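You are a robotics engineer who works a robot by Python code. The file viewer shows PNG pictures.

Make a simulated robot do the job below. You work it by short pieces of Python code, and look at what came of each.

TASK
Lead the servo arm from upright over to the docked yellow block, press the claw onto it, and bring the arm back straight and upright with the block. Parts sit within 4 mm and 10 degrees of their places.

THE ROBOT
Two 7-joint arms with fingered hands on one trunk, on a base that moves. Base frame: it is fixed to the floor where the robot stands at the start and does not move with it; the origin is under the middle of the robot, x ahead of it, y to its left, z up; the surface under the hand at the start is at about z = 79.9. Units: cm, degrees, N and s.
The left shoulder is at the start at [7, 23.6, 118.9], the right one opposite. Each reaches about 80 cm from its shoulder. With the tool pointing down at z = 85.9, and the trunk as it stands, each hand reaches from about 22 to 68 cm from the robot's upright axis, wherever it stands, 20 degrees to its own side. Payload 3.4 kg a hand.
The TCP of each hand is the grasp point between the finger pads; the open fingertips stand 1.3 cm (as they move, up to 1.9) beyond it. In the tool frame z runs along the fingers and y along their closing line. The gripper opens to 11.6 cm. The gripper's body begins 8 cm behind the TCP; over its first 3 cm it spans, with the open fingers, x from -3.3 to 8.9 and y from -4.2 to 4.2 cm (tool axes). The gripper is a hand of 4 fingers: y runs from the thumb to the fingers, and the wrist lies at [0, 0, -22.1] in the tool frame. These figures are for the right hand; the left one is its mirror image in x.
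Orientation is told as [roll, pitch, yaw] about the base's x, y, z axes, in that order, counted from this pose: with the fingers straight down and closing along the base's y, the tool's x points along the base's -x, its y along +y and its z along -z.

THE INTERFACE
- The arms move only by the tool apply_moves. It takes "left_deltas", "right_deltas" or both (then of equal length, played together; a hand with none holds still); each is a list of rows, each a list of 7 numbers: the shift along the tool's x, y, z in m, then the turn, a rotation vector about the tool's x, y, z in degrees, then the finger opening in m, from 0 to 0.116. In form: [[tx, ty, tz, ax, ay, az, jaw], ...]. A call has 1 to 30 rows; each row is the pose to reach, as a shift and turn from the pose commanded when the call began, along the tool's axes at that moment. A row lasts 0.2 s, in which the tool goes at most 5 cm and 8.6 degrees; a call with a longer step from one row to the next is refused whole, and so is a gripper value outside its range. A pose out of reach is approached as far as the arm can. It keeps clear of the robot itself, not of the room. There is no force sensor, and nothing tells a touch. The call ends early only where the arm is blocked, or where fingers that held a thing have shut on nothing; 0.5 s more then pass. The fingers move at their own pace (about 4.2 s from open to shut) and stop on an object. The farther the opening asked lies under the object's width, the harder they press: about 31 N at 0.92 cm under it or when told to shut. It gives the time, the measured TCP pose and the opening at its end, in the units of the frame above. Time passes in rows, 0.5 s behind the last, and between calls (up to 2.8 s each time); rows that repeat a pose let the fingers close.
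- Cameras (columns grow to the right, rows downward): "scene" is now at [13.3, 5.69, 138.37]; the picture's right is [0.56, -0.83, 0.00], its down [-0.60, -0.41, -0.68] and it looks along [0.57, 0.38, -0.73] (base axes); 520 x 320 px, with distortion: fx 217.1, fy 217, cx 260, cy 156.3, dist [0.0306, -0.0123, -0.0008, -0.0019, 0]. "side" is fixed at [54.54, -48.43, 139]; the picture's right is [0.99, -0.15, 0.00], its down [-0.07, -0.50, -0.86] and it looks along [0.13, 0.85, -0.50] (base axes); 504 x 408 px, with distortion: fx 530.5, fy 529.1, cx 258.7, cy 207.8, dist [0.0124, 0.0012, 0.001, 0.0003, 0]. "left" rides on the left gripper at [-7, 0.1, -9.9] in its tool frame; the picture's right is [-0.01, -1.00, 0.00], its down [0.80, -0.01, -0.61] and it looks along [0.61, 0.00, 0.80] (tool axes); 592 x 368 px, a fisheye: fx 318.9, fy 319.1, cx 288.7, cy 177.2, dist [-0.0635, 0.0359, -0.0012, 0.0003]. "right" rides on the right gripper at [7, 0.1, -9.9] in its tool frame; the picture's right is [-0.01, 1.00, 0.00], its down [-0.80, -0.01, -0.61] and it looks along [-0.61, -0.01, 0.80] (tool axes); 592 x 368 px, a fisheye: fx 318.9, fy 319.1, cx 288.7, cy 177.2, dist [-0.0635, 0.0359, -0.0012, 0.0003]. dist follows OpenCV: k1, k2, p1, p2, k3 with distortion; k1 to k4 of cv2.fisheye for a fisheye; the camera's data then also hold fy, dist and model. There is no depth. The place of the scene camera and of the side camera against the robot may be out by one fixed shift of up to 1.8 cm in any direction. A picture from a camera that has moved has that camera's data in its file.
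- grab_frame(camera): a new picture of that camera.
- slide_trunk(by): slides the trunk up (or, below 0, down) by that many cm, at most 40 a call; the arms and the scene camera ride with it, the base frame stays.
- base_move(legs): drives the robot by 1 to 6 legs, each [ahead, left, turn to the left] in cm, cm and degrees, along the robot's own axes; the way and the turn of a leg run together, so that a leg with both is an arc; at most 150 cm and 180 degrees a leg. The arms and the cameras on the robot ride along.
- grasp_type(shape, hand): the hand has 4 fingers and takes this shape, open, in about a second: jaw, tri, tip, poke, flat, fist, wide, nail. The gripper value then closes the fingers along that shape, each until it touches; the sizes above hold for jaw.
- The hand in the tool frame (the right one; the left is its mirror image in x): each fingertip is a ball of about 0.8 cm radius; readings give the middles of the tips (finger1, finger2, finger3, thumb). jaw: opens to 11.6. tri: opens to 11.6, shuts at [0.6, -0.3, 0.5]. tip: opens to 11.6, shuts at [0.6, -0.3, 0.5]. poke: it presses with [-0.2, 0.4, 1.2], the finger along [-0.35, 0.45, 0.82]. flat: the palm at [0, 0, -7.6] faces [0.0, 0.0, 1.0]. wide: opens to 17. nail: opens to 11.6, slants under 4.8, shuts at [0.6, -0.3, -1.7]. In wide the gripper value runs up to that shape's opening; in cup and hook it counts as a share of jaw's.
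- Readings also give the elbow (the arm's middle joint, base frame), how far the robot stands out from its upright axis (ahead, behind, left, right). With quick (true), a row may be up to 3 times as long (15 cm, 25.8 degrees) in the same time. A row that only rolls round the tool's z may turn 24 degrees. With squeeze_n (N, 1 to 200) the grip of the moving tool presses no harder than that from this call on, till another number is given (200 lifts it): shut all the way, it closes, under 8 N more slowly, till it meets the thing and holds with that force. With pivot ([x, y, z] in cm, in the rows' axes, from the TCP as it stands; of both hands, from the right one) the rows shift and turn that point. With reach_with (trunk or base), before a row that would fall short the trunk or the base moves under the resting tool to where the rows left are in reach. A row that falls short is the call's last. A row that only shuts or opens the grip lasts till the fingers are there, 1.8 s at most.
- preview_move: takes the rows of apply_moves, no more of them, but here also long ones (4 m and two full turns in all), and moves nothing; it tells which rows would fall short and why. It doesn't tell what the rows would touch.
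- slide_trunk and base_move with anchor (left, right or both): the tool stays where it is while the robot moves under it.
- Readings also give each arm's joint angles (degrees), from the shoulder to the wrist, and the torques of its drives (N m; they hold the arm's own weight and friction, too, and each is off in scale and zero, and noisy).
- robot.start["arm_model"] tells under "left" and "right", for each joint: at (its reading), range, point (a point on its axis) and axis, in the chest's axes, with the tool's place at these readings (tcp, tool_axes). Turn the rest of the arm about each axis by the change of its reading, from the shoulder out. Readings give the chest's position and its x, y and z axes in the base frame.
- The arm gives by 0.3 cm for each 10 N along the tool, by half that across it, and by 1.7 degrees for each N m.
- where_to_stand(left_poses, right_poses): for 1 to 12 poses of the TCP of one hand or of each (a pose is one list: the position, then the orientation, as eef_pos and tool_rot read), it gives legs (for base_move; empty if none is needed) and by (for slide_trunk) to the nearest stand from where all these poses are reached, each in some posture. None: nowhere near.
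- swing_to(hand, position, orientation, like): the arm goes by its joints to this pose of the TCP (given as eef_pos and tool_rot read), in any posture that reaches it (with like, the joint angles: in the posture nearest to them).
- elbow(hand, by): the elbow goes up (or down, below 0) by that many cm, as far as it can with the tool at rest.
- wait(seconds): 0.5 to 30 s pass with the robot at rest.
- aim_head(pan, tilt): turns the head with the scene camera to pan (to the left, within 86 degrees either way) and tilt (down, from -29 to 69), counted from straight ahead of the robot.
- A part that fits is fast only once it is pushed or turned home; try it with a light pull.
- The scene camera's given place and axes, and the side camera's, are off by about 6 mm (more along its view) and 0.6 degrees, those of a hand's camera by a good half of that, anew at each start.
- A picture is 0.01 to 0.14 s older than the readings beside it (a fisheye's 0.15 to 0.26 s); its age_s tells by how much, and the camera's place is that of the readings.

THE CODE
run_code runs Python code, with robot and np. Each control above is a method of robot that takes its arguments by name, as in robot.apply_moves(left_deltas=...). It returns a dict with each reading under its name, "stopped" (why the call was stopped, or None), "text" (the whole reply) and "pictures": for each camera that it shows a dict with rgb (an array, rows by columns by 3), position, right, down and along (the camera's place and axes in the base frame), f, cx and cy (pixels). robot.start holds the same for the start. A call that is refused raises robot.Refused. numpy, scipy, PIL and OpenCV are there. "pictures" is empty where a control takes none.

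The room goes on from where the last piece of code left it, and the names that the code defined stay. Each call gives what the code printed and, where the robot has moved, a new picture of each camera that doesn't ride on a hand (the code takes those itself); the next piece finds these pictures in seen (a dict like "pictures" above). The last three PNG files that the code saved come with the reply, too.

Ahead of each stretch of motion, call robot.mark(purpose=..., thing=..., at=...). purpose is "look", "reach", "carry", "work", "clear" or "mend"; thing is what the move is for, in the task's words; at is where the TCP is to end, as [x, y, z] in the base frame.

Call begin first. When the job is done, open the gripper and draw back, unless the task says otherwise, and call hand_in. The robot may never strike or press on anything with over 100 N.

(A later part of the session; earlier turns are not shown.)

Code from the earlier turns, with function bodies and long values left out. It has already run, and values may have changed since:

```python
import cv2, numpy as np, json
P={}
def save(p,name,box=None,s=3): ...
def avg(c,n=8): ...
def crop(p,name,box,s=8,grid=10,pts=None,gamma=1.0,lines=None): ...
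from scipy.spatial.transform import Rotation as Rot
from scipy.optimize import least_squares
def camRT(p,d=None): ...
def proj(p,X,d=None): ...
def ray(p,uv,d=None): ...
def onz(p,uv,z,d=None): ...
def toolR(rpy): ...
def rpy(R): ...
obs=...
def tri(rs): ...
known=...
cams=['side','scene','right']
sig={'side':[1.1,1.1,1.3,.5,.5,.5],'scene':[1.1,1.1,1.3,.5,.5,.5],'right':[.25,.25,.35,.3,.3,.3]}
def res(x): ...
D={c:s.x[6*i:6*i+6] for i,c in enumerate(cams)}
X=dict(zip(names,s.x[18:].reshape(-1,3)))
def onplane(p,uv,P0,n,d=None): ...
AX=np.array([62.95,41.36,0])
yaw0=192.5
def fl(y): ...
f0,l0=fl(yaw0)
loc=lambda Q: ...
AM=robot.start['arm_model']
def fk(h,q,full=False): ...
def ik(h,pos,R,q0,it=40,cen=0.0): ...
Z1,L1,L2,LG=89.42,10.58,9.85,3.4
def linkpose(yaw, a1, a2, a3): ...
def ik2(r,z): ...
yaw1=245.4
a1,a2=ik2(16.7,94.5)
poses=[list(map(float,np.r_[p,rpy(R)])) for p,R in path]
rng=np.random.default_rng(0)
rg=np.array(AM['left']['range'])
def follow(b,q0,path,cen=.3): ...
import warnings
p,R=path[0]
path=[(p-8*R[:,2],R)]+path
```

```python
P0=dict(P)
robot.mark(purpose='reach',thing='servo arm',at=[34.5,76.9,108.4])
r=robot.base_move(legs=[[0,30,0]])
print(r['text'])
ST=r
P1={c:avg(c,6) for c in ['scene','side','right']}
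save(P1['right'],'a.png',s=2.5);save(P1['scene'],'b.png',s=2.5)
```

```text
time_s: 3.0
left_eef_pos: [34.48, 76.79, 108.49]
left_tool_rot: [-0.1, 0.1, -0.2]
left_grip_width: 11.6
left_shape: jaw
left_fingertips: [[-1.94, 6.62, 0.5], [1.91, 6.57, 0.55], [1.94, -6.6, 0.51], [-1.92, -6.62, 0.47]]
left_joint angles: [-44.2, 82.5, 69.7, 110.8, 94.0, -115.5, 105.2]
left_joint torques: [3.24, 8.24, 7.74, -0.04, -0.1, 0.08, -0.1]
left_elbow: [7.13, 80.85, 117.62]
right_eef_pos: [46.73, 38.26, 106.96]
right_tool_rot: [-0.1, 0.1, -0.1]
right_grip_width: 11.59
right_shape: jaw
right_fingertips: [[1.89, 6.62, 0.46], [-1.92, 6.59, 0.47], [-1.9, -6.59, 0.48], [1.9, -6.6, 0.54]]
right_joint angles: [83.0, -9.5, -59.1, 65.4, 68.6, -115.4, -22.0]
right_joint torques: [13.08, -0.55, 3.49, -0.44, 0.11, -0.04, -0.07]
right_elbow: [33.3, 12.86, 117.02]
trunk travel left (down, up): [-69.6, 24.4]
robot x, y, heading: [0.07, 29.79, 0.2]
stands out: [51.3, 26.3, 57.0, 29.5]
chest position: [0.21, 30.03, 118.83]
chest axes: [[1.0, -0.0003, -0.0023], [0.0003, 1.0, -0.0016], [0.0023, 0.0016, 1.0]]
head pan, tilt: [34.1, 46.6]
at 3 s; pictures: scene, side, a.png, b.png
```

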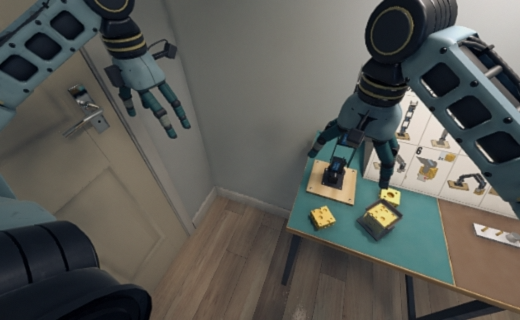

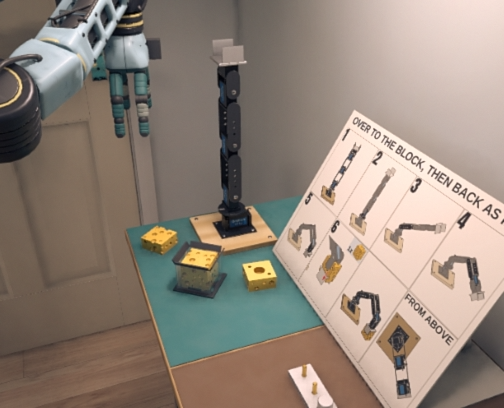

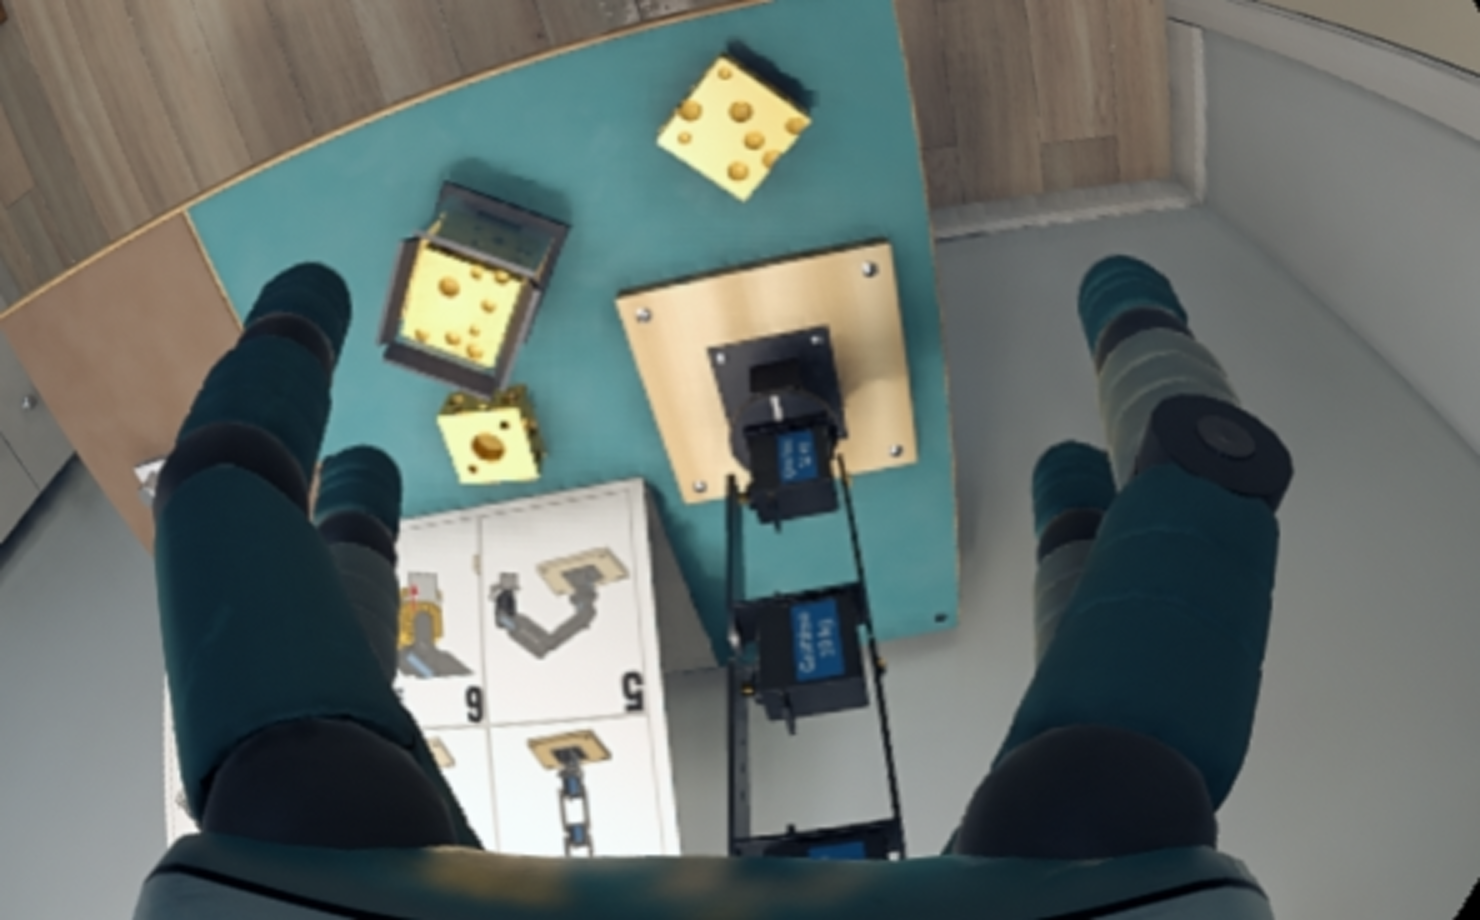

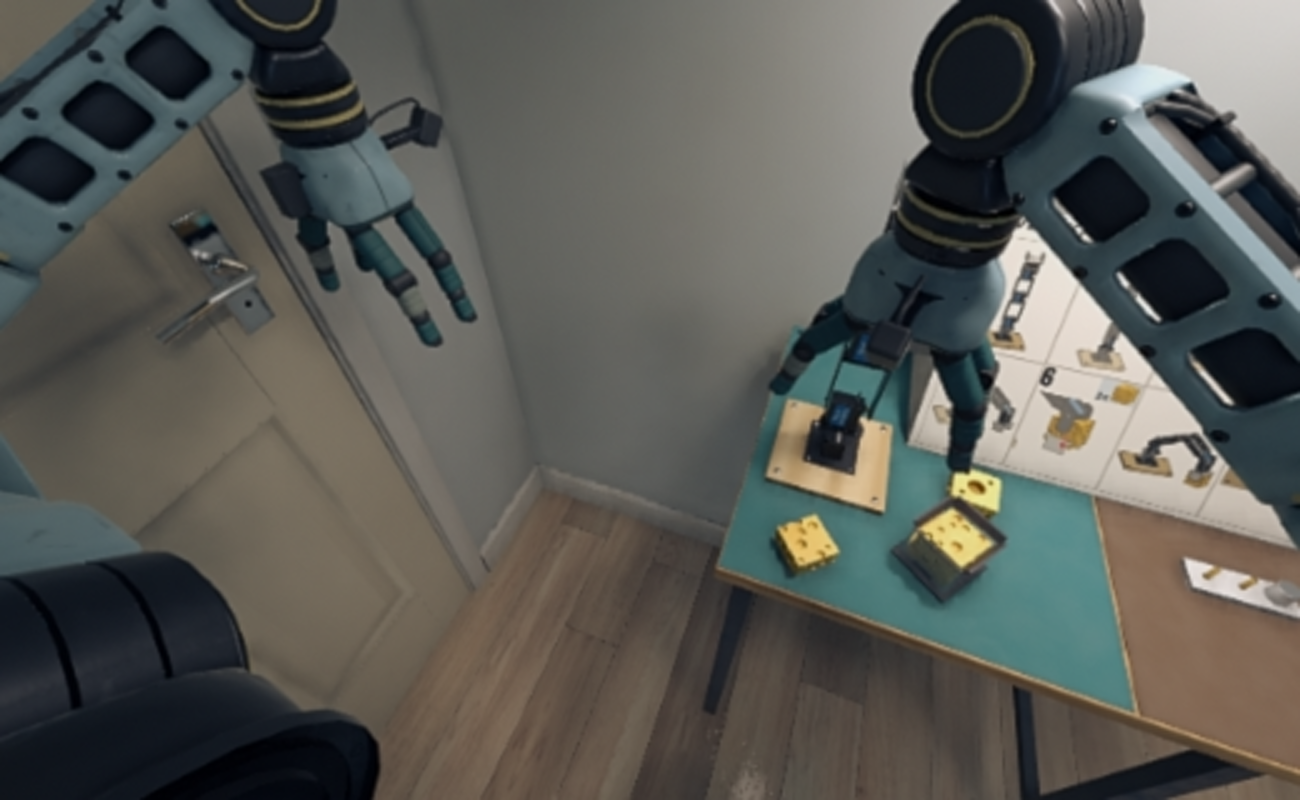

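```python
allp=np.array(list(X.values()))
crop(P1['right'],'a.png',(140,60,240,205),10,gamma=.7,pts=proj(P1['right'],allp,D['right']))
crop(P1['right'],'b.png',(240,10,380,210),7,gamma=.6,pts=proj(P1['right'],allp,D['right']))
crop(P1['right'],'c.png',(270,145,380,350),7,gamma=.5,pts=proj(P1['right'],allp,D['right']))
```

```text
at 3 s; pictures: a.png, b.png, c.png
```

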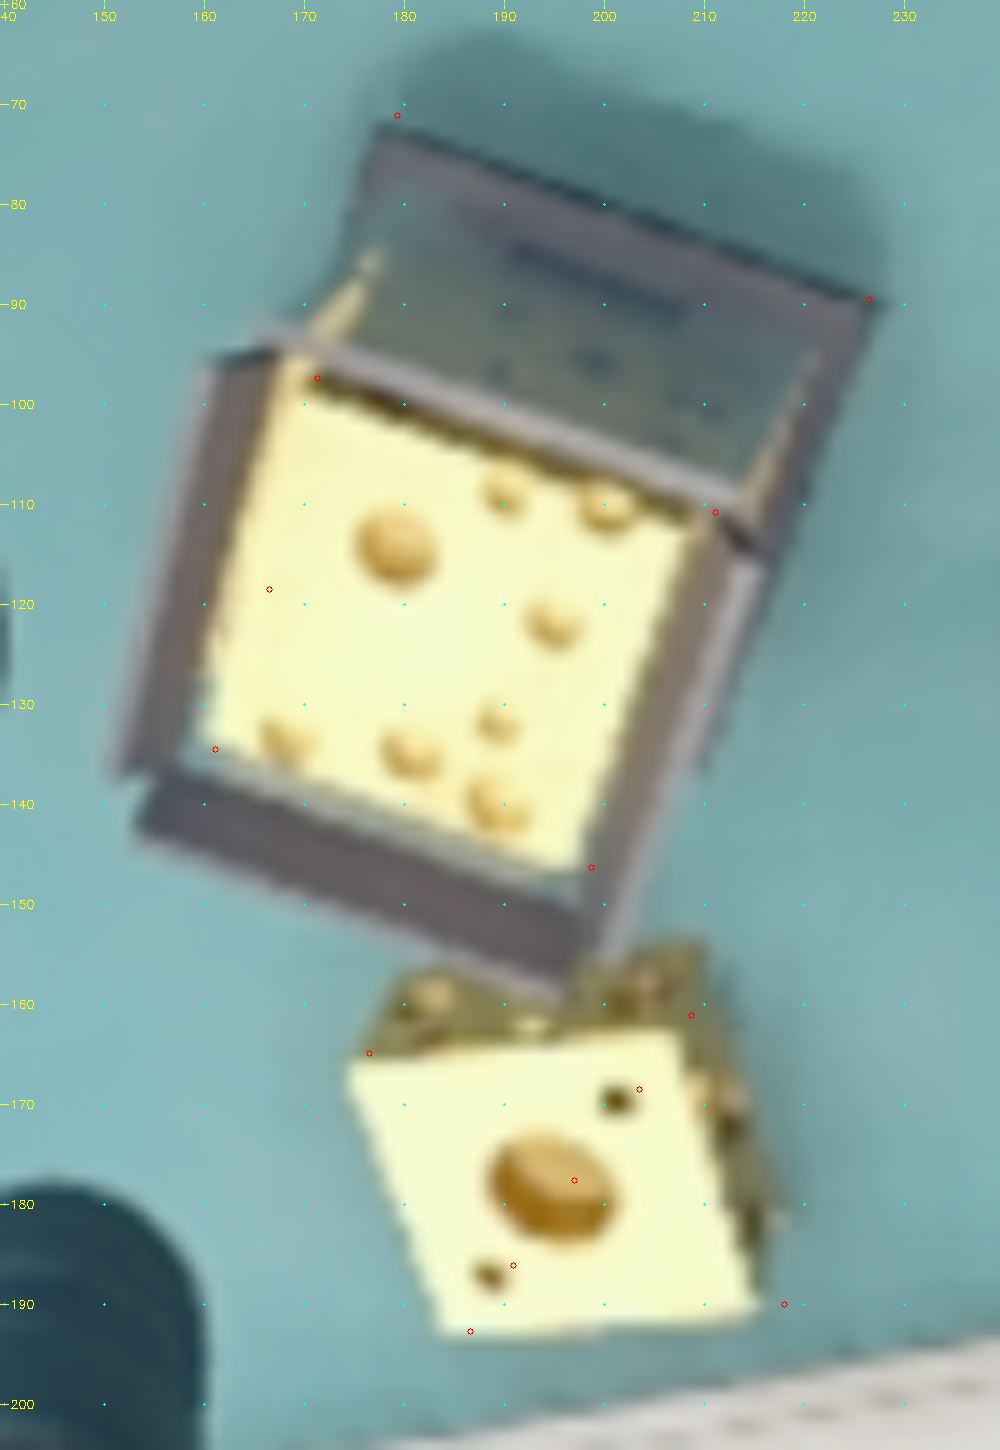

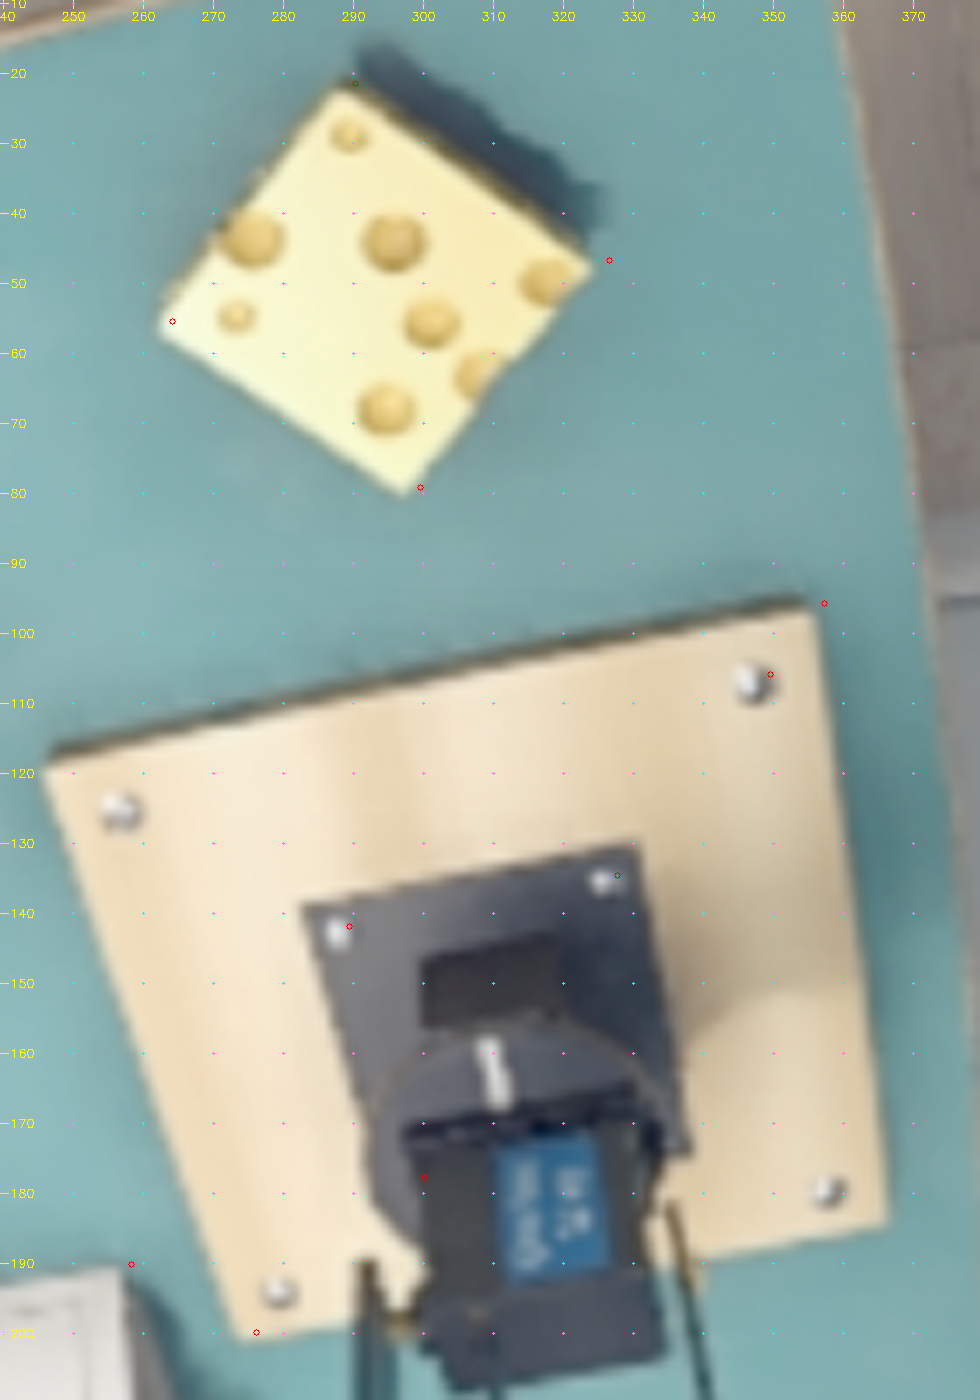

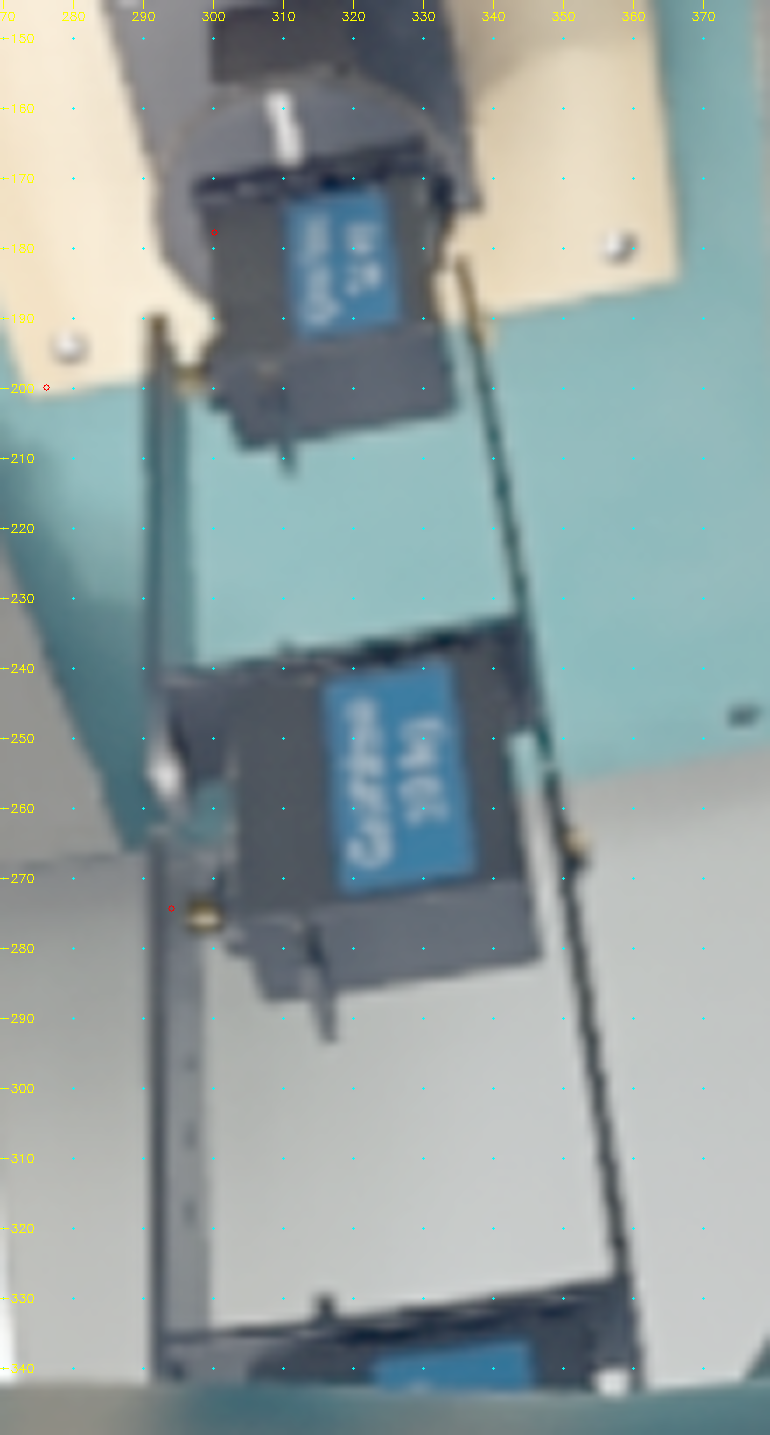

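```python
views=[dict(cam=c,p=P0[c],obs=dict(obs[c]),known=[(Y,uv) for cc,Y,uv in known if cc==c]) for c in cams]
for n in ['K1','K2']: views[0]['obs'].pop(n)
for n in ['K1','K2','K4']: views[1]['obs'].pop(n)
views[2]['obs'].pop('K2')
views[0]['obs'].update(W4=(252,205.3),F7=(171.5,259.5),F8=(186,241),F5=(190,240.3),F6=(221.3,245.8),s3=(269.5,236.7),s4=(248.6,208.6))
views[1]['obs'].update(W2=(267,162),s2=(264.6,158.2))
views[2]['obs'].update(F3=(402.7,141))
views.append(dict(cam='right',p=P1['right'],known=[],obs=dict(A1=(288,22),A2=(261.7,56.7),A3=(297.5,80.5),A4=(324.5,47.7),B1=(207.2,162.6),B2=(174.1,165.8),B3=(183.7,193.3),B4=(215.8,191.2),h1=(201.3,169.7),h2=(188.6,187.2),hc=(194.9,178.4),D1=(177.3,71.6),D4=(227.6,90.3),K1=(169,98.3),K2=(159.7,134),K3=(197.3,147.3),W1=(355.7,96.6),W2=(245.6,119),W3=(273.6,201.4),W4=(366.6,184.4),s1=(347.2,107.3),s2=(256.9,125.4),s3=(279.4,194.3),s4=(357.8,179.8),p1=(326.1,135.3),p2=(287.6,142.9),G1=(256.7,190.7),F1=(160,96),F2=(150.3,137.3),F3=(153,143.7),F4=(195.8,160.3),F5=(216,116),F6=(201.5,156),F7=(165,91.5),F8=(214.5,108))))
views[1]['obs'].pop('D4')
sig['left']=sig['right']
groups=[['A1','A2','A3','A4'],['B1','B2','B3','B4','h1','h2','hc'],['K1','K2','K3','K4'],['W1','W2','W3','W4'],['s1','s2','s3','s4'],['p1','p2','p3'],['c1','c2','c3','c4'],['F%d'%i for i in range(1,9)]]
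def BA():
    global D,X
    names=sorted({n for v in views for n in v['obs']});cs=['side','scene','right','left'];nv=len(views)
    X0=[]
    for n in names:
        vs=[v for v in views if n in v['obs']]
        X0.append(tri([ray(v['p'],v['obs'][n]) for v in vs]) if len(vs)>1 else onz(vs[0]['p'],vs[0]['obs'][n],85))
    def un(x): return {c:x[6*i:6*i+6] for i,c in enumerate(cs)},x[24:24+6*nv].reshape(-1,6),dict(zip(names,x[24+6*nv:].reshape(-1,3)))
    def res(x):
        D,E,X=un(x);r=[]
        for c in cs:r+=list(D[c]/sig[c])
        for v,e in zip(views,E):
            ns=list(v['obs']);d=D[v['cam']]+e
            if ns:r+=list(((proj(v['p'],[X[n] for n in ns],d)-np.array([v['obs'][n] for n in ns]))/v.get('s',.4)).ravel())
            r+=list(e/([.1,.1,.1,.1,.1,.1] if v['cam']!='side' else .001))
            for Y,uv in v['known']:r+=list((proj(v['p'],Y,d)[0]-uv)/1.)
        for g in groups:
            z=np.array([X[n][2] for n in g]);r+=list((z-z.mean())/.05)
        return np.array(r)
    s=least_squares(res,np.r_[np.zeros(24+6*nv),np.ravel(X0)],loss='soft_l1')
    D,E,X=un(s.x)
    for v,e in zip(views,E):v['d']=D[v['cam']]+e
    print(s.cost,D,E)
    for n in names:print(n,X[n],[ float(np.linalg.norm(proj(v['p'],X[n],v['d'])[0]-v['obs'][n]).round(1)) for v in views if n in v['obs']])
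BA()
ang=lambda v:np.degrees(np.arctan2(v[1],v[0]))
cc=np.mean([X['c%d'%i] for i in range(1,5)],0);Fc=np.mean([X['F%d'%i] for i in range(1,9)],0);Kc=np.mean([X['K%d'%i] for i in range(1,5)],0)
print(cc,Fc,Kc,np.mean([X['W%d'%i] for i in range(1,5)],0),ang(X['W4']+X['W3']-X['W1']-X['W2']),ang(X['W1']+X['W4']-X['W3']-X['W2']),ang(Fc-cc),np.linalg.norm((Fc-cc)[:2]),[ang(X['F%d'%(i+1)]-X['F%d'%i]) for i in (1,3,5,7)])
```

```text
25.032926509579784 {'side': array([ 0.24,  0.58,  0.62, -0.03,  0.15, -0.28]), 'scene': array([-0.32, -0.2 ,  2.23,  0.2 ,  0.22,  0.35]), 'right': array([ 0.08, -0.05,  0.18,  0.36,  0.09, -0.1 ]), 'left': array([-0., -0.,  0., -0., -0.,  0.])} [[ 0.    0.    0.   -0.    0.   -0.  ]
 [-0.   -0.    0.01  0.01  0.01  0.01]
 [-0.03  0.05 -0.    0.01 -0.04  0.02]
 [ 0.04 -0.06  0.01  0.02  0.05 -0.03]]
A1 [45.16 38.33 82.27] [0.2, 0.3, 0.4, 0.1]
A2 [49.11 35.39 82.27] [0.1, 0.2, 0.3, 0.1]
A3 [52.06 39.35 82.26] [0.3, 0.3, 0.1, 0.1]
A4 [48.08 42.31 82.27] [0.2, 0.3, 0.0, 0.0]
B1 [63.24 27.27 82.28] [0.1, 0.5, 0.2, 0.3]
B2 [63.71 22.34 82.3 ] [0.7, 0.3, 0.2, 0.1]
B3 [68.67 22.78 82.33] [0.0, 0.6, 0.4]
B4 [68.21 27.79 82.3 ] [0.1, 0.2, 0.1]
D1 [50.95 24.47 80.08] [0.1, 0.6, 0.2, 0.3]
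D2 [57.58 21.41 80.03] [0.2, 0.3, 0.3]
D4 [53.89 30.77 80.18] [0.1, 0.1]
E1 [66.88  3.5  80.63] [0.1, 1.0, 0.0]
E2 [70.22  4.32 80.78] [0.2, 0.2, 0.2]
E3 [69.91 -6.26 79.69] [0.3, 0.2]
F1 [51.77 24.21 85.97] [0.0]
F2 [56.95 21.78 85.97] [0.0]
F3 [57.85 21.89 85.95] [0.3, 0.3]
F4 [60.41 27.1  85.97] [0.0]
F5 [54.59 30.41 85.98] [0.6, 0.3]
F6 [59.8  27.94 85.97] [0.1, 0.1]
F7 [51.26 24.94 86.  ] [0.3, 0.2]
F8 [53.69 30.34 85.95] [0.5, 0.2]
G1 [69.73 33.45 80.38] [0.1, 0.4, 0.2]
G2 [ 84.42  36.97 106.34] [0.1, 0.3]
K1 [52.48 24.88 85.12] [0.0, 0.0]
K2 [57.03 22.73 85.12] [0.0]
K3 [59.1  27.31 85.13] [0.2, 0.3, 0.0]
K4 [54.52 29.54 85.12] [0.0]
W1 [54.53 46.52 80.96] [0.3, 0.1, 0.1, 0.1]
W2 [57.59 32.87 80.97] [0.1, 0.0]
W3 [71.25 35.93 80.98] [0.1, 0.2, 0.2]
W4 [68.15 49.61 80.99] [0.2, 0.1]
c1 [ 60.5   43.48 117.47] [0.3, 0.2]
c2 [ 64.05  44.22 117.46] [0.1, 0.1]
c3 [ 61.77  38.34 117.44] [0.1, 0.4]
c4 [ 65.22  39.04 117.47] [0.2, 0.1]
h1 [64.41 26.27 82.3 ] [0.0, 0.2, 0.1, 0.1]
h2 [67.48 23.77 82.31] [0.1, 0.1, 0.0, 0.1]
hc [65.94 25.04 82.3 ] [0.1, 0.1, 0.1, 0.2]
j2 [ 63.5   38.58 100.13] [0.1, 0.1]
j3 [ 63.46  38.59 109.93] [0.2, 0.1]
p1 [59.89 43.07 81.31] [0.2, 0.1, 0.3, 0.2]
p2 [60.99 38.13 81.32] [0.2, 0.2, 0.0]
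p3 [66.82 39.56 81.3 ] [0.1, 0.2]
s1 [55.91 45.54 81.13] [0.1, 0.5, 0.3, 0.1]
s2 [58.46 34.29 81.14] [0.3, 0.1]
s3 [69.8  36.84 81.13] [0.1, 0.1]
s4 [67.19 48.12 81.14] [0.1, 0.0]
[ 62.89  41.27 117.46] [55.79 26.07 85.97] [55.79 26.11 85.12] [62.88 41.24 80.98] 12.71681629211565 102.71564447864128 -115.0269856078371 16.7698507191887 [np.float64(-25.127093290220394), np.float64(63.82007568743099), np.float64(-25.3757336162941), np.float64(65.74946280431772)]
at 3 s; pictures: none, as the robot has not moved
```

```python
AX=np.array([62.88,41.24,0]);yaw0=192.7;yaw1=244.95;RD=16.73;f0,l0=fl(yaw0);UP=np.array([0,0,1.])
print(loc(onplane(P0['side'],(235.4,196.7),AX+2.72*l0,l0,D['side'])),loc(X['j2']),loc(X['j3']))
CMD={h:[np.array(ST[h+'_eef_pos']),toolR(ST[h+'_tool_rot']),11.6] for h in('left','right')}
def rows(h,ps):
    p0,Rr,_=CMD[h]
    return [[*map(float,Rr.T@(p-p0)/100),*map(float,Rot.from_matrix(Rr.T@R).as_rotvec(degrees=True)),float(w/100)] for p,R,w in ps]
def go(left=None,right=None,prev=False,quiet=False,**kw):
    global ST
    a={}
    if left:a['left_deltas']=rows('left',left)
    if right:a['right_deltas']=rows('right',right)
    if prev: r=robot.preview_move(**a);print(r['text']);return r
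    r=robot.apply_moves(**a,**kw);ST=r
    for h,ps in(('left',left),('right',right)):
        if ps:
            CMD[h]=list(ps[-1]);p,R,w=ps[-1]
            print(h,'pos',r[h+'_eef_pos'],'err(tool)',R.T@(np.array(r[h+'_eef_pos'])-p),Rot.from_matrix(R.T@toolR(r[h+'_tool_rot'])).as_rotvec(degrees=True),'w',r[h+'_grip_width'],'\n q',r[h+'_joint angles'],'\n tau',r[h+'_joint torques'],'\n tips',r[h+'_fingertips'],'elbow',r[h+'_elbow'],'chest',r['chest position'])
    if r['stopped']:print('STOPPED',r['text'])
    return r
def ease(n): s=np.arange(1,n+1)/n;return .5*s+.5*(3*s*s-2*s**3)
def lin(A,B,n,via=None):
    rv=Rot.from_matrix(A[1].T@B[1]).as_rotvec();o=[]
    for s in ease(n):
        p=A[0]*(1-s)+B[0]*s if via is None else A[0]*(1-s)**2+2*s*(1-s)*np.array(via)+B[0]*s*s
        o.append((p,A[1]@Rot.from_rotvec(rv*s).as_matrix(),A[2]*(1-s)+B[2]*s))
    return o
RU=np.c_[UP,np.cross(l0,UP),l0]
preL=(AX+[0,0,113.5]-9.0*l0,RU,6.0)
parkR=(np.array([42.,5,101]),toolR([0,0,55]),11.6)
print(np.degrees(Rot.from_matrix(CMD['left'][1].T@RU).magnitude()))
pl=lin(CMD['left'],preL,22,via=[56,68,112]);pr=lin(CMD['right'],parkR,22)
go(pl,pr,prev=True)
Rb=np.array(ST['chest axes']).T;cb=np.array(ST['chest position'])
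for h,ps in(('left',pl),('right',pr)):
    q=ST[h+'_joint angles']
    for p,R,w in ps:
        q,e=ik(h,Rb.T@(p-cb),Rb.T@R,q,cen=.05);pts=fk(h,q,True)[2]@Rb.T+cb;print(q.round(),round(e,3),pts[3],pts[5])
```

```text
[ 0.01  2.72 89.58] [ -0.02   2.73 100.13] [  0.02   2.71 109.93]
127.59636676449327
left hand would fall short: row 11, 12, 13, 14, 15, 16, 17, 18, 19, 20, 21, 22 (row 11: joint 1, 5, 6 at its end (1 is at the shoulder); short by 1.2 cm and 4.0 degrees; another posture of the arm reaches the last pose; with reach_with the robot looks for a place from which the rows are in reach)
left fingertips at the last pose, as now bent (base frame): [[54.5, 48.0, 111.7], [54.5, 48.0, 115.5], [67.4, 50.9, 115.5], [67.4, 50.9, 111.7]]
right fingertips at the last pose, as now bent (base frame): [[35.4, 7.1, 100.5], [37.6, 10.2, 100.5], [48.4, 2.7, 100.5], [46.2, -0.5, 100.5]]
[ -42.   86.   65.  106.   97. -114.  106.] 0.0 [  8.47  80.84 118.74] [ 36.23  77.16 130.78]
[ -39.   91.   60.  101.  100. -113.  108.] 0.0 [  9.87  80.7  120.18] [ 38.24  77.57 130.91]
[ -38.   96.   55.   95.  106. -110.  110.] 0.0 [ 11.44  80.34 121.96] [ 40.47  78.06 130.96]
[ -38.  102.   51.   88.  112. -108.  111.] 0.0 [ 13.19  79.68 123.94] [ 42.85  78.61 130.91]
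[ -39.  108.   47.   81.  120. -106.  112.] 0.0 [ 15.2   78.67 125.82] [ 45.28  79.2  130.73]
[ -43.  115.   44.   73.  128. -105.  112.] 0.0 [ 17.47  77.37 127.23] [ 47.69  79.8  130.38]
[ -48.  121.   44.   64.  136. -106.  112.] 0.0 [ 19.91  75.89 127.89] [ 50.    80.38 129.85]
[ -53.  126.   44.   55.  144. -108.  114.] 0.0 [ 22.39  74.32 127.75] [ 52.13  80.89 129.13]
[ -60.  131.   46.   45.  151. -111.  116.] 0.0 [ 24.83  72.67 126.87] [ 54.03  81.31 128.22]
[ -66.  137.   46.   34.  160. -115.  119.] 0.008 [ 27.2   70.67 125.69] [ 55.62  81.59 127.36]
[ -66.  142.   49.   22.  164. -115.  123.] 0.259 [ 28.5   68.69 126.4 ] [ 55.39  81.81 132.24]
[ -66.  143.   58.   16.  164. -115.  131.] 0.433 [ 28.94  67.73 126.99] [ 54.65  81.87 135.27]
[ -66.  147.   70.    2.  164. -115.  136.] 0.728 [ 29.64  66.01 127.88] [ 51.86  83.99 138.47]
[ -66.  147.   76.    2.  164. -115.  141.] 0.784 [ 29.56  65.93 128.18] [ 51.83  83.96 138.58]
[ -66.  147.   81.    2.  164. -115.  143.] 0.843 [ 29.49  65.89 128.4 ] [ 51.8   83.95 138.66]
[ -66.  147.   84.    2.  164. -115.  145.] 0.903 [ 29.43  65.87 128.55] [ 51.78  83.94 138.72]
[ -66.  147.   86.    2.  164. -115.  145.] 0.967 [ 29.39  65.86 128.66] [ 51.77  83.94 138.76]
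[ -66.  147.   88.    2.  164. -115.  146.] 1.034 [ 29.36  65.86 128.73] [ 51.75  83.94 138.78]
[ -66.  147.   89.    2.  164. -115.  145.] 1.102 [ 29.34  65.86 128.78] [ 51.75  83.94 138.8 ]
[ -66.  147.   90.    2.  164. -115.  145.] 1.168 [ 29.32  65.86 128.82] [ 51.74  83.94 138.82]
[ -66.  147.   91.    2.  164. -115.  144.] 1.23 [ 29.31  65.86 128.85] [ 51.74  83.94 138.83]
[ -66.  147.   91.    2.  164. -115.  144.] 1.283 [ 29.3   65.86 128.87] [ 51.73  83.94 138.83]
[  84.   -8.  -61.   66.   71. -114.  -23.] 0.0 [ 33.69  12.35 117.48] [ 46.65  37.44 128.95]
[  85.   -5.  -63.   69.   74. -113.  -24.] 0.0 [ 33.98  10.95 117.59] [ 46.5   36.4  128.76]
[  85.   -1.  -65.   73.   77. -112.  -25.] 0.0 [ 34.22   9.4  117.7 ] [ 46.32  35.19 128.54]
[  86.    2.  -67.   76.   80. -111.  -26.] 0.0 [ 34.37   7.73 117.82] [ 46.13  33.82 128.3 ]
[  86.    6.  -68.   80.   82. -110.  -28.] 0.0 [ 34.42   5.96 117.96] [ 45.91  32.33 128.03]
[  86.   10.  -70.   84.   84. -109.  -30.] 0.0 [ 34.34   4.12 118.11] [ 45.68  30.72 127.74]
[  87.   14.  -71.   88.   86. -108.  -32.] 0.0 [ 34.14   2.24 118.26] [ 45.44  29.02 127.44]
[  87.   18.  -72.   91.   88. -107.  -35.] 0.0 [ 33.8    0.35 118.41] [ 45.18  27.25 127.12]
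[  88.   22.  -73.   95.   89. -106.  -39.] 0.0 [ 33.33  -1.54 118.54] [ 44.92  25.42 126.79]
[  88.   26.  -74.   98.   90. -105.  -43.] 0.0 [ 32.71  -3.39 118.66] [ 44.65  23.55 126.46]
[  88.   30.  -75.  101.   91. -104.  -47.] 0.0 [ 31.98  -5.19 118.75] [ 44.38  21.66 126.12]
[  88.   34.  -76.  104.   92. -103.  -51.] 0.0 [ 31.12  -6.91 118.82] [ 44.11  19.77 125.78]
[  88.   38.  -77.  106.   92. -102.  -55.] 0.0 [ 30.17  -8.54 118.86] [ 43.84  17.9  125.45]
[  89.   42.  -77.  108.   93. -102.  -60.] 0.0 [ 29.14 -10.05 118.88] [ 43.58  16.06 125.12]
[  88.   46.  -78.  110.   93. -101.  -65.] 0.0 [ 28.07 -11.43 118.88] [ 43.33  14.29 124.8 ]
[  88.   49.  -78.  112.   93. -100.  -70.] 0.0 [ 26.97 -12.67 118.87] [ 43.08  12.59 124.5 ]
[  88.   52.  -78.  113.   93. -100.  -74.] 0.0 [ 25.88 -13.76 118.84] [ 42.85  10.98 124.21]
[ 88.  55. -79. 114.  93. -99. -78.] 0.0 [ 24.83 -14.71 118.8 ] [ 42.64   9.48 123.94]
[ 88.  58. -79. 115.  93. -99. -83.] 0.0 [ 23.85 -15.52 118.76] [ 42.45   8.12 123.7 ]
[ 88.  60. -79. 116.  93. -99. -86.] 0.0 [ 22.95 -16.19 118.72] [ 42.27   6.9  123.48]
[ 87.  62. -79. 116.  93. -98. -90.] 0.0 [ 22.18 -16.72 118.69] [ 42.12   5.86 123.29]
[ 87.  64. -79. 116.  93. -98. -92.] 0.0 [ 21.54 -17.14 118.65] [ 42.     5.   123.14]
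at 3 s; pictures: scene, side
```

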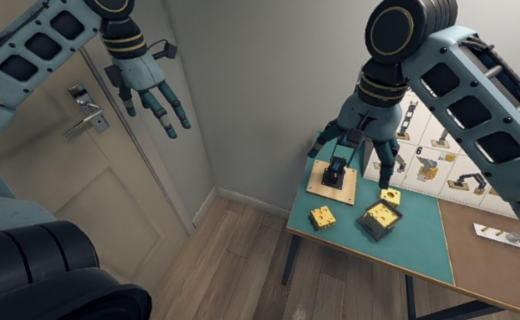

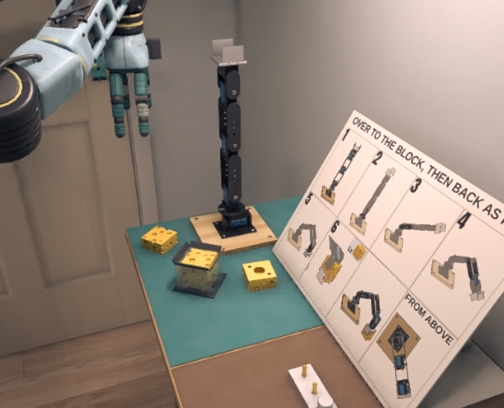

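```python
Z1,L1,L2=89.58,10.55,9.8
U2=5.35; LAT=-1.9
def pose2d(yaw,r,z,a,lat=LAT):
    f,l=fl(yaw);x=-(f*np.sin(np.radians(a))+UP*np.cos(np.radians(a)))
    return AX+f*r+UP*z+l*lat,np.c_[x,np.cross(l,x),l]
u2=lambda a:np.array([np.sin(np.radians(a)),np.cos(np.radians(a))])
def g2(yaw,a1,a2,w=0.):
    q=np.array([0,Z1])+L1*u2(a1)+U2*u2(a2);return (*pose2d(yaw,q[0],q[1],a2,LAT),w)
preL=(*pose2d(yaw0,0,114.5,0,-9),6.0)
print(np.degrees(Rot.from_matrix(CMD['left'][1].T@preL[1]).magnitude()))
pl=lin(CMD['left'],preL,22,via=[54,62,110])
job=[(*pose2d(yaw0,0,115.3,0),6),(*pose2d(yaw0,4.4,112.9,56),6),g2(yaw0,0,0,6)]+[g2(yaw0+(yaw1-yaw0)*min(1,1.5*s),54*s,124*s,6) for s in np.linspace(0,1,11)[1:]]
go(pl[1::2]+job,prev=True)
q=ST['left_joint angles']
for p,R,w in pl[1::2]+job:
    q,e=ik('left',Rb.T@(p-cb),Rb.T@R,q,cen=.05);pts=fk('left',q,True)[2]@Rb.T+cb;print(q.round(),round(e,3),pts[3],pts[5])
```

```text
112.86700763708448
left hand would fall short: row 8, 9, 10, 11, 12, 13, 14, 15, 16, 17, 18, 19, 20, 21, 22, 23, 24 (row 8: joint 1, 5 at its end (1 is at the shoulder); short by 0.7 cm and 3.0 degrees; another posture of the arm reaches the last pose; with reach_with the robot looks for a place from which the rows are in reach)
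left fingertips at the last pose, as now bent (base frame): [[53.9, 25.3, 97.3], [55.2, 28.1, 99.4], [58.3, 34.8, 88.5], [57.0, 32.0, 86.3]]
[ -41.   84.   65.  109.   96. -110.  102.] 0.0 [  7.75  80.86 117.97] [ 35.1   76.51 130.71]
[ -38.   86.   61.  108.  100. -102.   99.] 0.0 [  8.34  80.85 118.4 ] [ 35.92  76.24 130.54]
[-36.  88.  57. 106. 105. -92.  94.] 0.0 [  8.95  80.81 118.96] [ 37.01  76.09 129.9 ]
[-34.  90.  52. 104. 112. -80.  85.] 0.0 [  9.69  80.74 119.72] [ 38.45  76.05 128.67]
[-35.  94.  47. 101. 122. -68.  73.] 0.0 [ 10.77  80.54 120.9 ] [ 40.33  76.03 126.86]
[-39.  99.  43.  97. 138. -57.  56.] 0.0 [ 12.54  80.06 122.49] [ 42.67  75.88 124.58]
[-48. 105.  46.  91. 158. -52.  35.] 0.0 [ 15.19  79.2  123.52] [ 45.41  75.47 122.07]
[-66. 109.  64.  84. 164. -54.  19.] 0.108 [ 18.02  78.3  122.42] [ 48.29  74.76 121.63]
[-66. 115.  70.  78. 164. -57.   6.] 0.411 [ 19.97  77.13 123.61] [ 50.17  74.08 126.42]
[-66. 118.  76.  73. 164. -60.  -2.] 0.625 [ 21.29  76.15 124.5 ] [ 51.07  73.37 130.37]
[-66. 121.  80.  70. 164. -63.  -8.] 0.766 [ 22.18  75.4  125.12] [ 51.47  72.71 133.12]
[-66. 125.  85.  77. 164. -51.  -6.] 0.871 [ 23.67  74.   126.01] [ 51.37  65.37 135.36]
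[-66. 119.  80.  88. 164. -46. -68.] 0.865 [ 21.68  75.8  124.88] [ 49.25  64.58 131.46]
[-66. 124.  79.  79. 164. -49. -21.] 1.148 [ 23.16  74.57 125.5 ] [ 51.57  65.78 132.21]
[-66. 114.  81.  99. 164. -31. -43.] 1.311 [ 19.62  77.24 123.99] [ 46.06  63.41 130.27]
[ 26.  38. -23.  94. 120. -42.  -5.] 0.0 [19.01 69.35 99.98] [ 47.74  60.39 104.8 ]
[ 19.  39. -25. 105. 108. -28.  -8.] 0.0 [16.51 69.86 99.02] [ 43.69  56.99 103.98]
[ 19.  44. -35. 112.  77. -11.  11.] 0.0 [16.12 71.12 99.94] [ 40.44  52.98 102.86]
[  8.  26. -26. 115.  39. -18.  18.] 0.0 [13.03 64.43 94.41] [ 38.09  48.59 101.49]
[  2.  12. -25. 114.  16. -20.  13.] 0.0 [10.69 57.84 91.97] [36.67 44.03 99.93]
[ -0.   3. -25. 110.  -1. -18.   7.] 0.0 [ 9.36 53.7  91.46] [36.1  40.72 98.21]
[ -1.   4. -27. 107.  -8. -15.   2.] 0.0 [ 9.17 54.07 91.45] [35.81 40.09 96.42]
[ -1.   5. -28. 104. -15. -12.  -3.] 0.0 [ 9.02 54.25 91.44] [35.64 39.74 94.59]
[ -1.   5. -28. 101. -23.  -9.  -8.] 0.0 [ 8.88 54.26 91.43] [35.61 39.67 92.79]
at 3 s; pictures: scene, side
```

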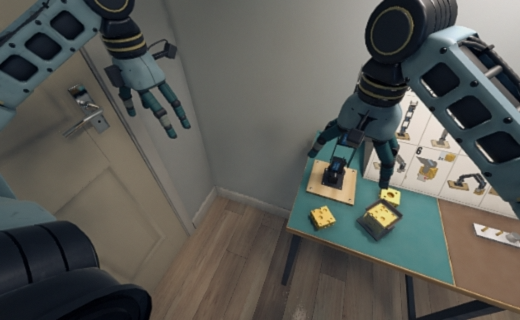

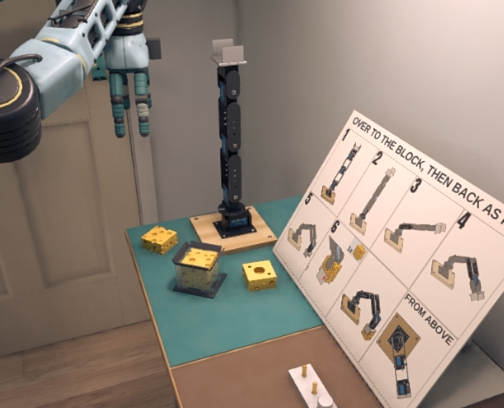

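```python
qs=np.array(ST['left_joint angles'])
for like in ([37,22,8,80,105,-90,30],[40,35,-10,70,120,-85,20]):
    qt,e=ik('left',Rb.T@(preL[0]-cb),Rb.T@preL[1],like);print(qt,e)
    pl=[]
    for s in ease(22):
        T,R,pts,_=fk('left',qs+(qt-qs)*s,True);pl.append((Rb@T+cb,Rot.from_matrix(Rb@R).as_matrix(),11.6+(6-11.6)*s))
        if len(pl)%3==1:print(pl[-1][0],pl[-1][1][:,2],Rb@pts[3]+cb,Rb@pts[5]+cb)
    pl[-1]=preL
    go(pl[1::2]+job,prev=True)
    q=ST['left_joint angles']
    for p,R,w in pl[1::2]+job:
        q,e=ik('left',Rb.T@(p-cb),Rb.T@R,q,cen=.0);pts=fk('left',q,True)[2]@Rb.T+cb;print(q.round(),round(e,3),pts[3],pts[5])
    q=qt;print('from qt')
    for p,R,w in job:
        q,e=ik('left',Rb.T@(p-cb),Rb.T@R,q,cen=.0);pts=fk('left',q,True)[2]@Rb.T+cb;print(q.round(),round(e,3),pts[3],pts[5])
```

```text
16 105.32] [ 0.27 -0.41 -0.87] [  5.81  79.23 109.51] [ 30.72  88.23 124.62]
[ 41.01  77.26 103.2 ] [ 0.4  -0.62 -0.68] [  8.55  77.03 104.89] [ 32.19  90.93 118.22]
[ 47.45  72.16 102.87] [ 0.45 -0.78 -0.43] [ 13.67  73.85 101.75] [ 37.55  89.5  112.45]
[ 54.07  64.56 105.52] [ 0.4  -0.89 -0.21] [ 19.73  70.11 101.16] [ 45.16  84.28 110.19]
[ 58.74  56.41 110.18] [ 0.31 -0.95 -0.07] [ 24.92  66.5  102.7 ] [ 51.94  77.43 111.65]
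[ 60.9   50.02 114.5 ] [ 0.22 -0.98  0.  ] [ 28.2   63.78 104.84] [ 56.03  71.62 114.5 ]
every row is in reach
left fingertips at the last pose, as now bent (base frame): [[53.9, 25.3, 97.3], [55.2, 28.1, 99.4], [58.3, 34.8, 88.5], [57.0, 32.0, 86.3]]
[ -44.   79.   70.  108.   95. -113.  100.] 0.0 [  6.02  80.77 116.47] [ 33.18  79.36 130.25]
[ -43.   76.   70.  104.   98. -109.   94.] 0.0 [  4.86  80.56 115.16] [ 31.97  83.   128.89]
[ -42.   72.   68.  100.  102. -103.   86.] 0.0 [  3.88  80.26 113.86] [ 30.95  86.65 126.35]
[-41.  70.  62.  94. 109. -95.  75.] 0.0 [  3.52  80.02 112.9 ] [ 30.8   89.52 122.62]
[-38.  71.  53.  89. 120. -86.  63.] 0.0 [  4.26  80.05 112.66] [ 32.19  90.93 118.22]
[-33.  77.  36.  83. 137. -76.  46.] 0.0 [  6.58  80.45 113.95] [ 35.38  90.46 114.09]
[-65.  94.  49.  78. 164. -68.  20.] 0.104 [ 11.49  80.51 118.92] [ 39.98  88.17 111.25]
[-66. 105.  57.  72. 164. -67.   7.] 0.39 [ 16.11  79.2  121.21] [ 45.8   85.1  117.59]
[-66. 111.  66.  70. 164. -66.  -0.] 0.584 [ 18.8   77.87 122.88] [ 49.1   80.88 124.31]
[-66. 117.  75.  70. 164. -64.  -5.] 0.704 [ 20.74  76.57 124.17] [ 50.75  76.43 129.54]
[-66. 121.  80.  70. 164. -63.  -8.] 0.766 [ 22.18  75.4  125.12] [ 51.47  72.71 133.12]
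[-66. 125.  85.  77. 164. -51.  -6.] 0.871 [ 23.67  74.   126.01] [ 51.37  65.37 135.36]
[-66. 119.  80.  88. 164. -46. -68.] 0.865 [ 21.68  75.8  124.88] [ 49.25  64.58 131.46]
[-66. 124.  79.  79. 164. -49. -21.] 1.148 [ 23.16  74.57 125.5 ] [ 51.57  65.78 132.21]
[-66. 114.  81.  99. 164. -31. -43.] 1.311 [ 19.62  77.24 123.99] [ 46.06  63.41 130.27]
[ 26.  39. -24.  94. 121. -42.  -6.] 0.0 [ 19.03  69.54 100.16] [ 47.74  60.39 104.8 ]
[ 20.  41. -26. 105. 110. -26.  -9.] 0.0 [16.66 70.34 99.5 ] [ 43.69  56.99 103.98]
[ 22.  46. -39. 112.  75.  -8.  15.] 0.0 [ 16.66  71.97 101.07] [ 40.44  52.98 102.86]
[  8.  27. -26. 115.  38. -18.  20.] 0.0 [13.13 64.64 94.53] [ 38.09  48.59 101.49]
[  3.  12. -25. 114.  15. -20.  13.] 0.0 [10.74 57.96 92.  ] [36.67 44.03 99.93]
[ -0.   3. -25. 110.  -1. -18.   6.] 0.0 [ 9.35 53.69 91.46] [36.1  40.72 98.22]
[ -1.   4. -27. 107.  -7. -15.   1.] 0.0 [ 9.13 53.99 91.44] [35.81 40.09 96.41]
[ -1.   4. -28. 104. -14. -12.  -4.] 0.0 [ 8.96 54.14 91.43] [35.64 39.74 94.59]
[ -1.   4. -28. 101. -21.  -9. -10.] 0.0 [ 8.82 54.15 91.42] [35.61 39.67 92.79]
from qt
[ 51.  16.  -1.  64.  99. -85.  26.] 0.0 [ 29.31  60.74 104.64] [ 57.59  64.69 115.3 ]
[ 39.  15.   3.  80.  98. -84. -26.] 0.0 [ 25.83  60.39 100.13] [ 53.3   63.72 112.9 ]
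[ 45.  14.  -0.  56.  99. -85.  12.] 0.0 [ 27.65  60.1  102.05] [ 57.59  64.69 105.48]
[ 31.  14.   2.  78.  96. -75.   8.] 0.0 [23.1  59.97 97.6 ] [ 52.44  63.   105.31]
[ 20.  12.   2.  94.  90. -66.   2.] 0.0 [18.97 59.17 94.8 ] [ 47.74  60.39 104.8 ]
[ 12.   9.  -0. 105.  81. -56.  -5.] 0.0 [15.26 57.9  93.03] [ 43.69  56.99 103.98]
[  5.   7.  -5. 112.  69. -45. -11.] 0.0 [12.15 56.33 92.01] [ 40.44  52.98 102.86]
[  0.   3. -10. 115.  53. -35. -16.] 0.0 [ 9.86 54.32 91.52] [ 38.09  48.59 101.49]
[ -3.  -3. -15. 114.  35. -27. -21.] 0.0 [ 8.24 51.07 91.48] [36.67 44.03 99.93]
[ -5.  -8. -18. 110.  22. -20. -27.] 0.0 [ 7.39 48.67 91.76] [36.1  40.72 98.22]
[ -5.  -5. -21. 107.  18. -16. -32.] 0.0 [ 7.41 50.05 91.56] [35.81 40.09 96.42]
[ -4.  -2. -23. 104.  12. -12. -38.] 0.0 [ 7.56 51.17 91.45] [35.64 39.74 94.59]
[ -4.  -0. -24. 101.   7.  -8. -43.] 0.0 [ 7.79 52.05 91.39] [35.61 39.67 92.79]
[ 50.89  31.45 -11.78  61.48 118.5  -83.6   20.71] 2.441304067403477e-07
[ 34.25  76.71 108.35] [ 0.02 -0.04 -1.  ] [  6.72  80.82 116.97] [ 33.87  77.64 130.47]
[ 35.16  77.4  107.01] [ 0.1  -0.22 -0.97] [  5.92  80.49 114.33] [ 32.87  82.36 128.46]
[ 37.59  76.95 105.13] [ 0.23 -0.45 -0.86] [  6.33  79.58 110.48] [ 32.52  86.99 124.2 ]
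[ 42.11  74.38 103.7 ] [ 0.34 -0.67 -0.66] [  8.9   77.85 106.43] [ 34.58  89.21 118.3 ]
[ 48.23  69.32 104.08] [ 0.38 -0.83 -0.41] [ 13.55  75.32 103.64] [ 39.76  87.63 113.19]
[ 54.27  62.47 106.81] [ 0.35 -0.92 -0.2 ] [ 19.08  72.32 103.03] [ 46.55  82.76 111.16]
[ 58.63  55.42 110.9 ] [ 0.28 -0.96 -0.06] [ 23.92  69.39 104.29] [ 52.44  76.64 112.25]
[ 60.9   50.02 114.5 ] [ 0.22 -0.98 -0.  ] [ 27.06  67.16 106.14] [ 56.03  71.62 114.5 ]
every row is in reach
left fingertips at the last pose, as now bent (base frame): [[53.9, 25.3, 97.3], [55.2, 28.1, 99.4], [58.3, 34.8, 88.5], [57.0, 32.0, 86.3]]
[ -44.   80.   69.  108.   96. -113.  100.] 0.0 [  6.21  80.79 116.64] [ 33.55  79.08 130.01]
[ -44.   77.   68.  104.  100. -108.   93.] 0.0 [  5.29  80.64 115.59] [ 32.87  82.37 128.46]
[ -43.   75.   66.  100.  105. -102.   85.] 0.0 [  4.6   80.46 114.63] [ 32.46  85.61 125.88]
[-43.  74.  60.  94. 114. -94.  73.] 0.0 [  4.55  80.37 114.11] [ 32.87  88.1  122.33]
[-41.  77.  50.  89. 126. -84.  59.] 0.0 [  5.61  80.51 114.48] [ 34.58  89.21 118.3 ]
[-38.  85.  35.  83. 147. -74.  40.] 0.0 [  8.35  80.78 116.83] [ 37.73  88.59 114.63]
[-66.  98.  52.  78. 164. -69.  19.] 0.125 [ 13.02  80.19 119.65] [ 42.17  86.41 113.22]
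[-66. 107.  59.  72. 164. -69.   7.] 0.4 [ 16.92  78.85 121.68] [ 46.94  83.57 119.22]
[-66. 113.  68.  70. 164. -67.  -0.] 0.585 [ 19.27  77.59 123.16] [ 49.6   79.81 125.29]
[-66. 117.  75.  70. 164. -65.  -5.] 0.701 [ 20.95  76.41 124.3 ] [ 50.9   75.92 129.96]
[-66. 121.  80.  70. 164. -63.  -8.] 0.766 [ 22.18  75.4  125.12] [ 51.47  72.71 133.12]
[-66. 125.  85.  77. 164. -51.  -6.] 0.871 [ 23.67  74.   126.01] [ 51.37  65.37 135.36]
[-66. 119.  80.  88. 164. -46. -68.] 0.865 [ 21.68  75.8  124.88] [ 49.25  64.58 131.46]
[-66. 124.  79.  79. 164. -49. -21.] 1.148 [ 23.16  74.57 125.5 ] [ 51.57  65.78 132.21]
[-66. 114.  81.  99. 164. -31. -43.] 1.311 [ 19.62  77.24 123.99] [ 46.06  63.41 130.27]
[ 26.  39. -24.  94. 121. -42.  -6.] 0.0 [ 19.03  69.54 100.16] [ 47.74  60.39 104.8 ]
[ 20.  41. -26. 105. 110. -26.  -9.] 0.0 [16.66 70.34 99.5 ] [ 43.69  56.99 103.98]
[ 22.  46. -39. 112.  75.  -8.  15.] 0.0 [ 16.66  71.97 101.07] [ 40.44  52.98 102.86]
[  8.  27. -26. 115.  38. -18.  20.] 0.0 [13.13 64.64 94.53] [ 38.09  48.59 101.49]
[  3.  12. -25. 114.  15. -20.  13.] 0.0 [10.74 57.96 92.  ] [36.67 44.03 99.93]
[ -0.   3. -25. 110.  -1. -18.   6.] 0.0 [ 9.35 53.69 91.46] [36.1  40.72 98.22]
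[ -1.   4. -27. 107.  -7. -15.   1.] 0.0 [ 9.13 53.99 91.44] [35.81 40.09 96.41]
[ -1.   4. -28. 104. -14. -12.  -4.] 0.0 [ 8.96 54.14 91.43] [35.64 39.74 94.59]
[ -1.   4. -28. 101. -21.  -9. -10.] 0.0 [ 8.82 54.15 91.42] [35.61 39.67 92.79]
from qt
[ 53.  25. -16.  64. 115. -76.  23.] 0.0 [ 28.59  64.38 105.93] [ 57.59  64.69 115.3 ]
[ 40.  25.  -9.  80. 110. -75. -28.] 0.0 [ 25.06  64.56 101.45] [ 53.3   63.72 112.9 ]
[ 46.  23. -16.  56. 115. -78.   9.] 0.0 [ 27.24  63.25 103.13] [ 57.59  64.69 105.48]
[ 32.  26. -13.  78. 112. -64.   5.] 0.0 [22.6  64.78 99.33] [ 52.44  63.   105.31]
[ 22.  27. -11.  94. 105. -52.   0.] 0.0 [18.68 65.29 97.01] [ 47.74  60.39 104.8 ]
[ 14.  27. -13. 105.  94. -39.  -4.] 0.0 [15.58 65.27 95.6 ] [ 43.69  56.99 103.98]
[  9.  27. -18. 112.  76. -28.  -2.] 0.0 [13.57 64.88 94.76] [ 40.44  52.98 102.86]
[  5.  19. -20. 115.  47. -23.   4.] 0.0 [11.77 61.4  92.99] [ 38.09  48.59 101.49]
[  0.   7. -21. 114.  24. -22.  -1.] 0.0 [ 9.72 55.57 91.58] [36.67 44.03 99.93]
[ -2.  -1. -22. 110.   9. -19.  -7.] 0.0 [ 8.52 51.79 91.44] [36.1  40.72 98.22]
[ -2.   0. -24. 107.   3. -15. -12.] 0.0 [ 8.4  52.46 91.4 ] [35.81 40.09 96.42]
[ -2.   2. -26. 104.  -4. -11. -18.] 0.0 [ 8.35 52.95 91.39] [35.64 39.74 94.59]
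[ -2.   2. -26. 101. -10.  -8. -23.] 0.0 [ 8.36 53.27 91.39] [35.61 39.67 92.79]
at 3 s; pictures: scene, side
```

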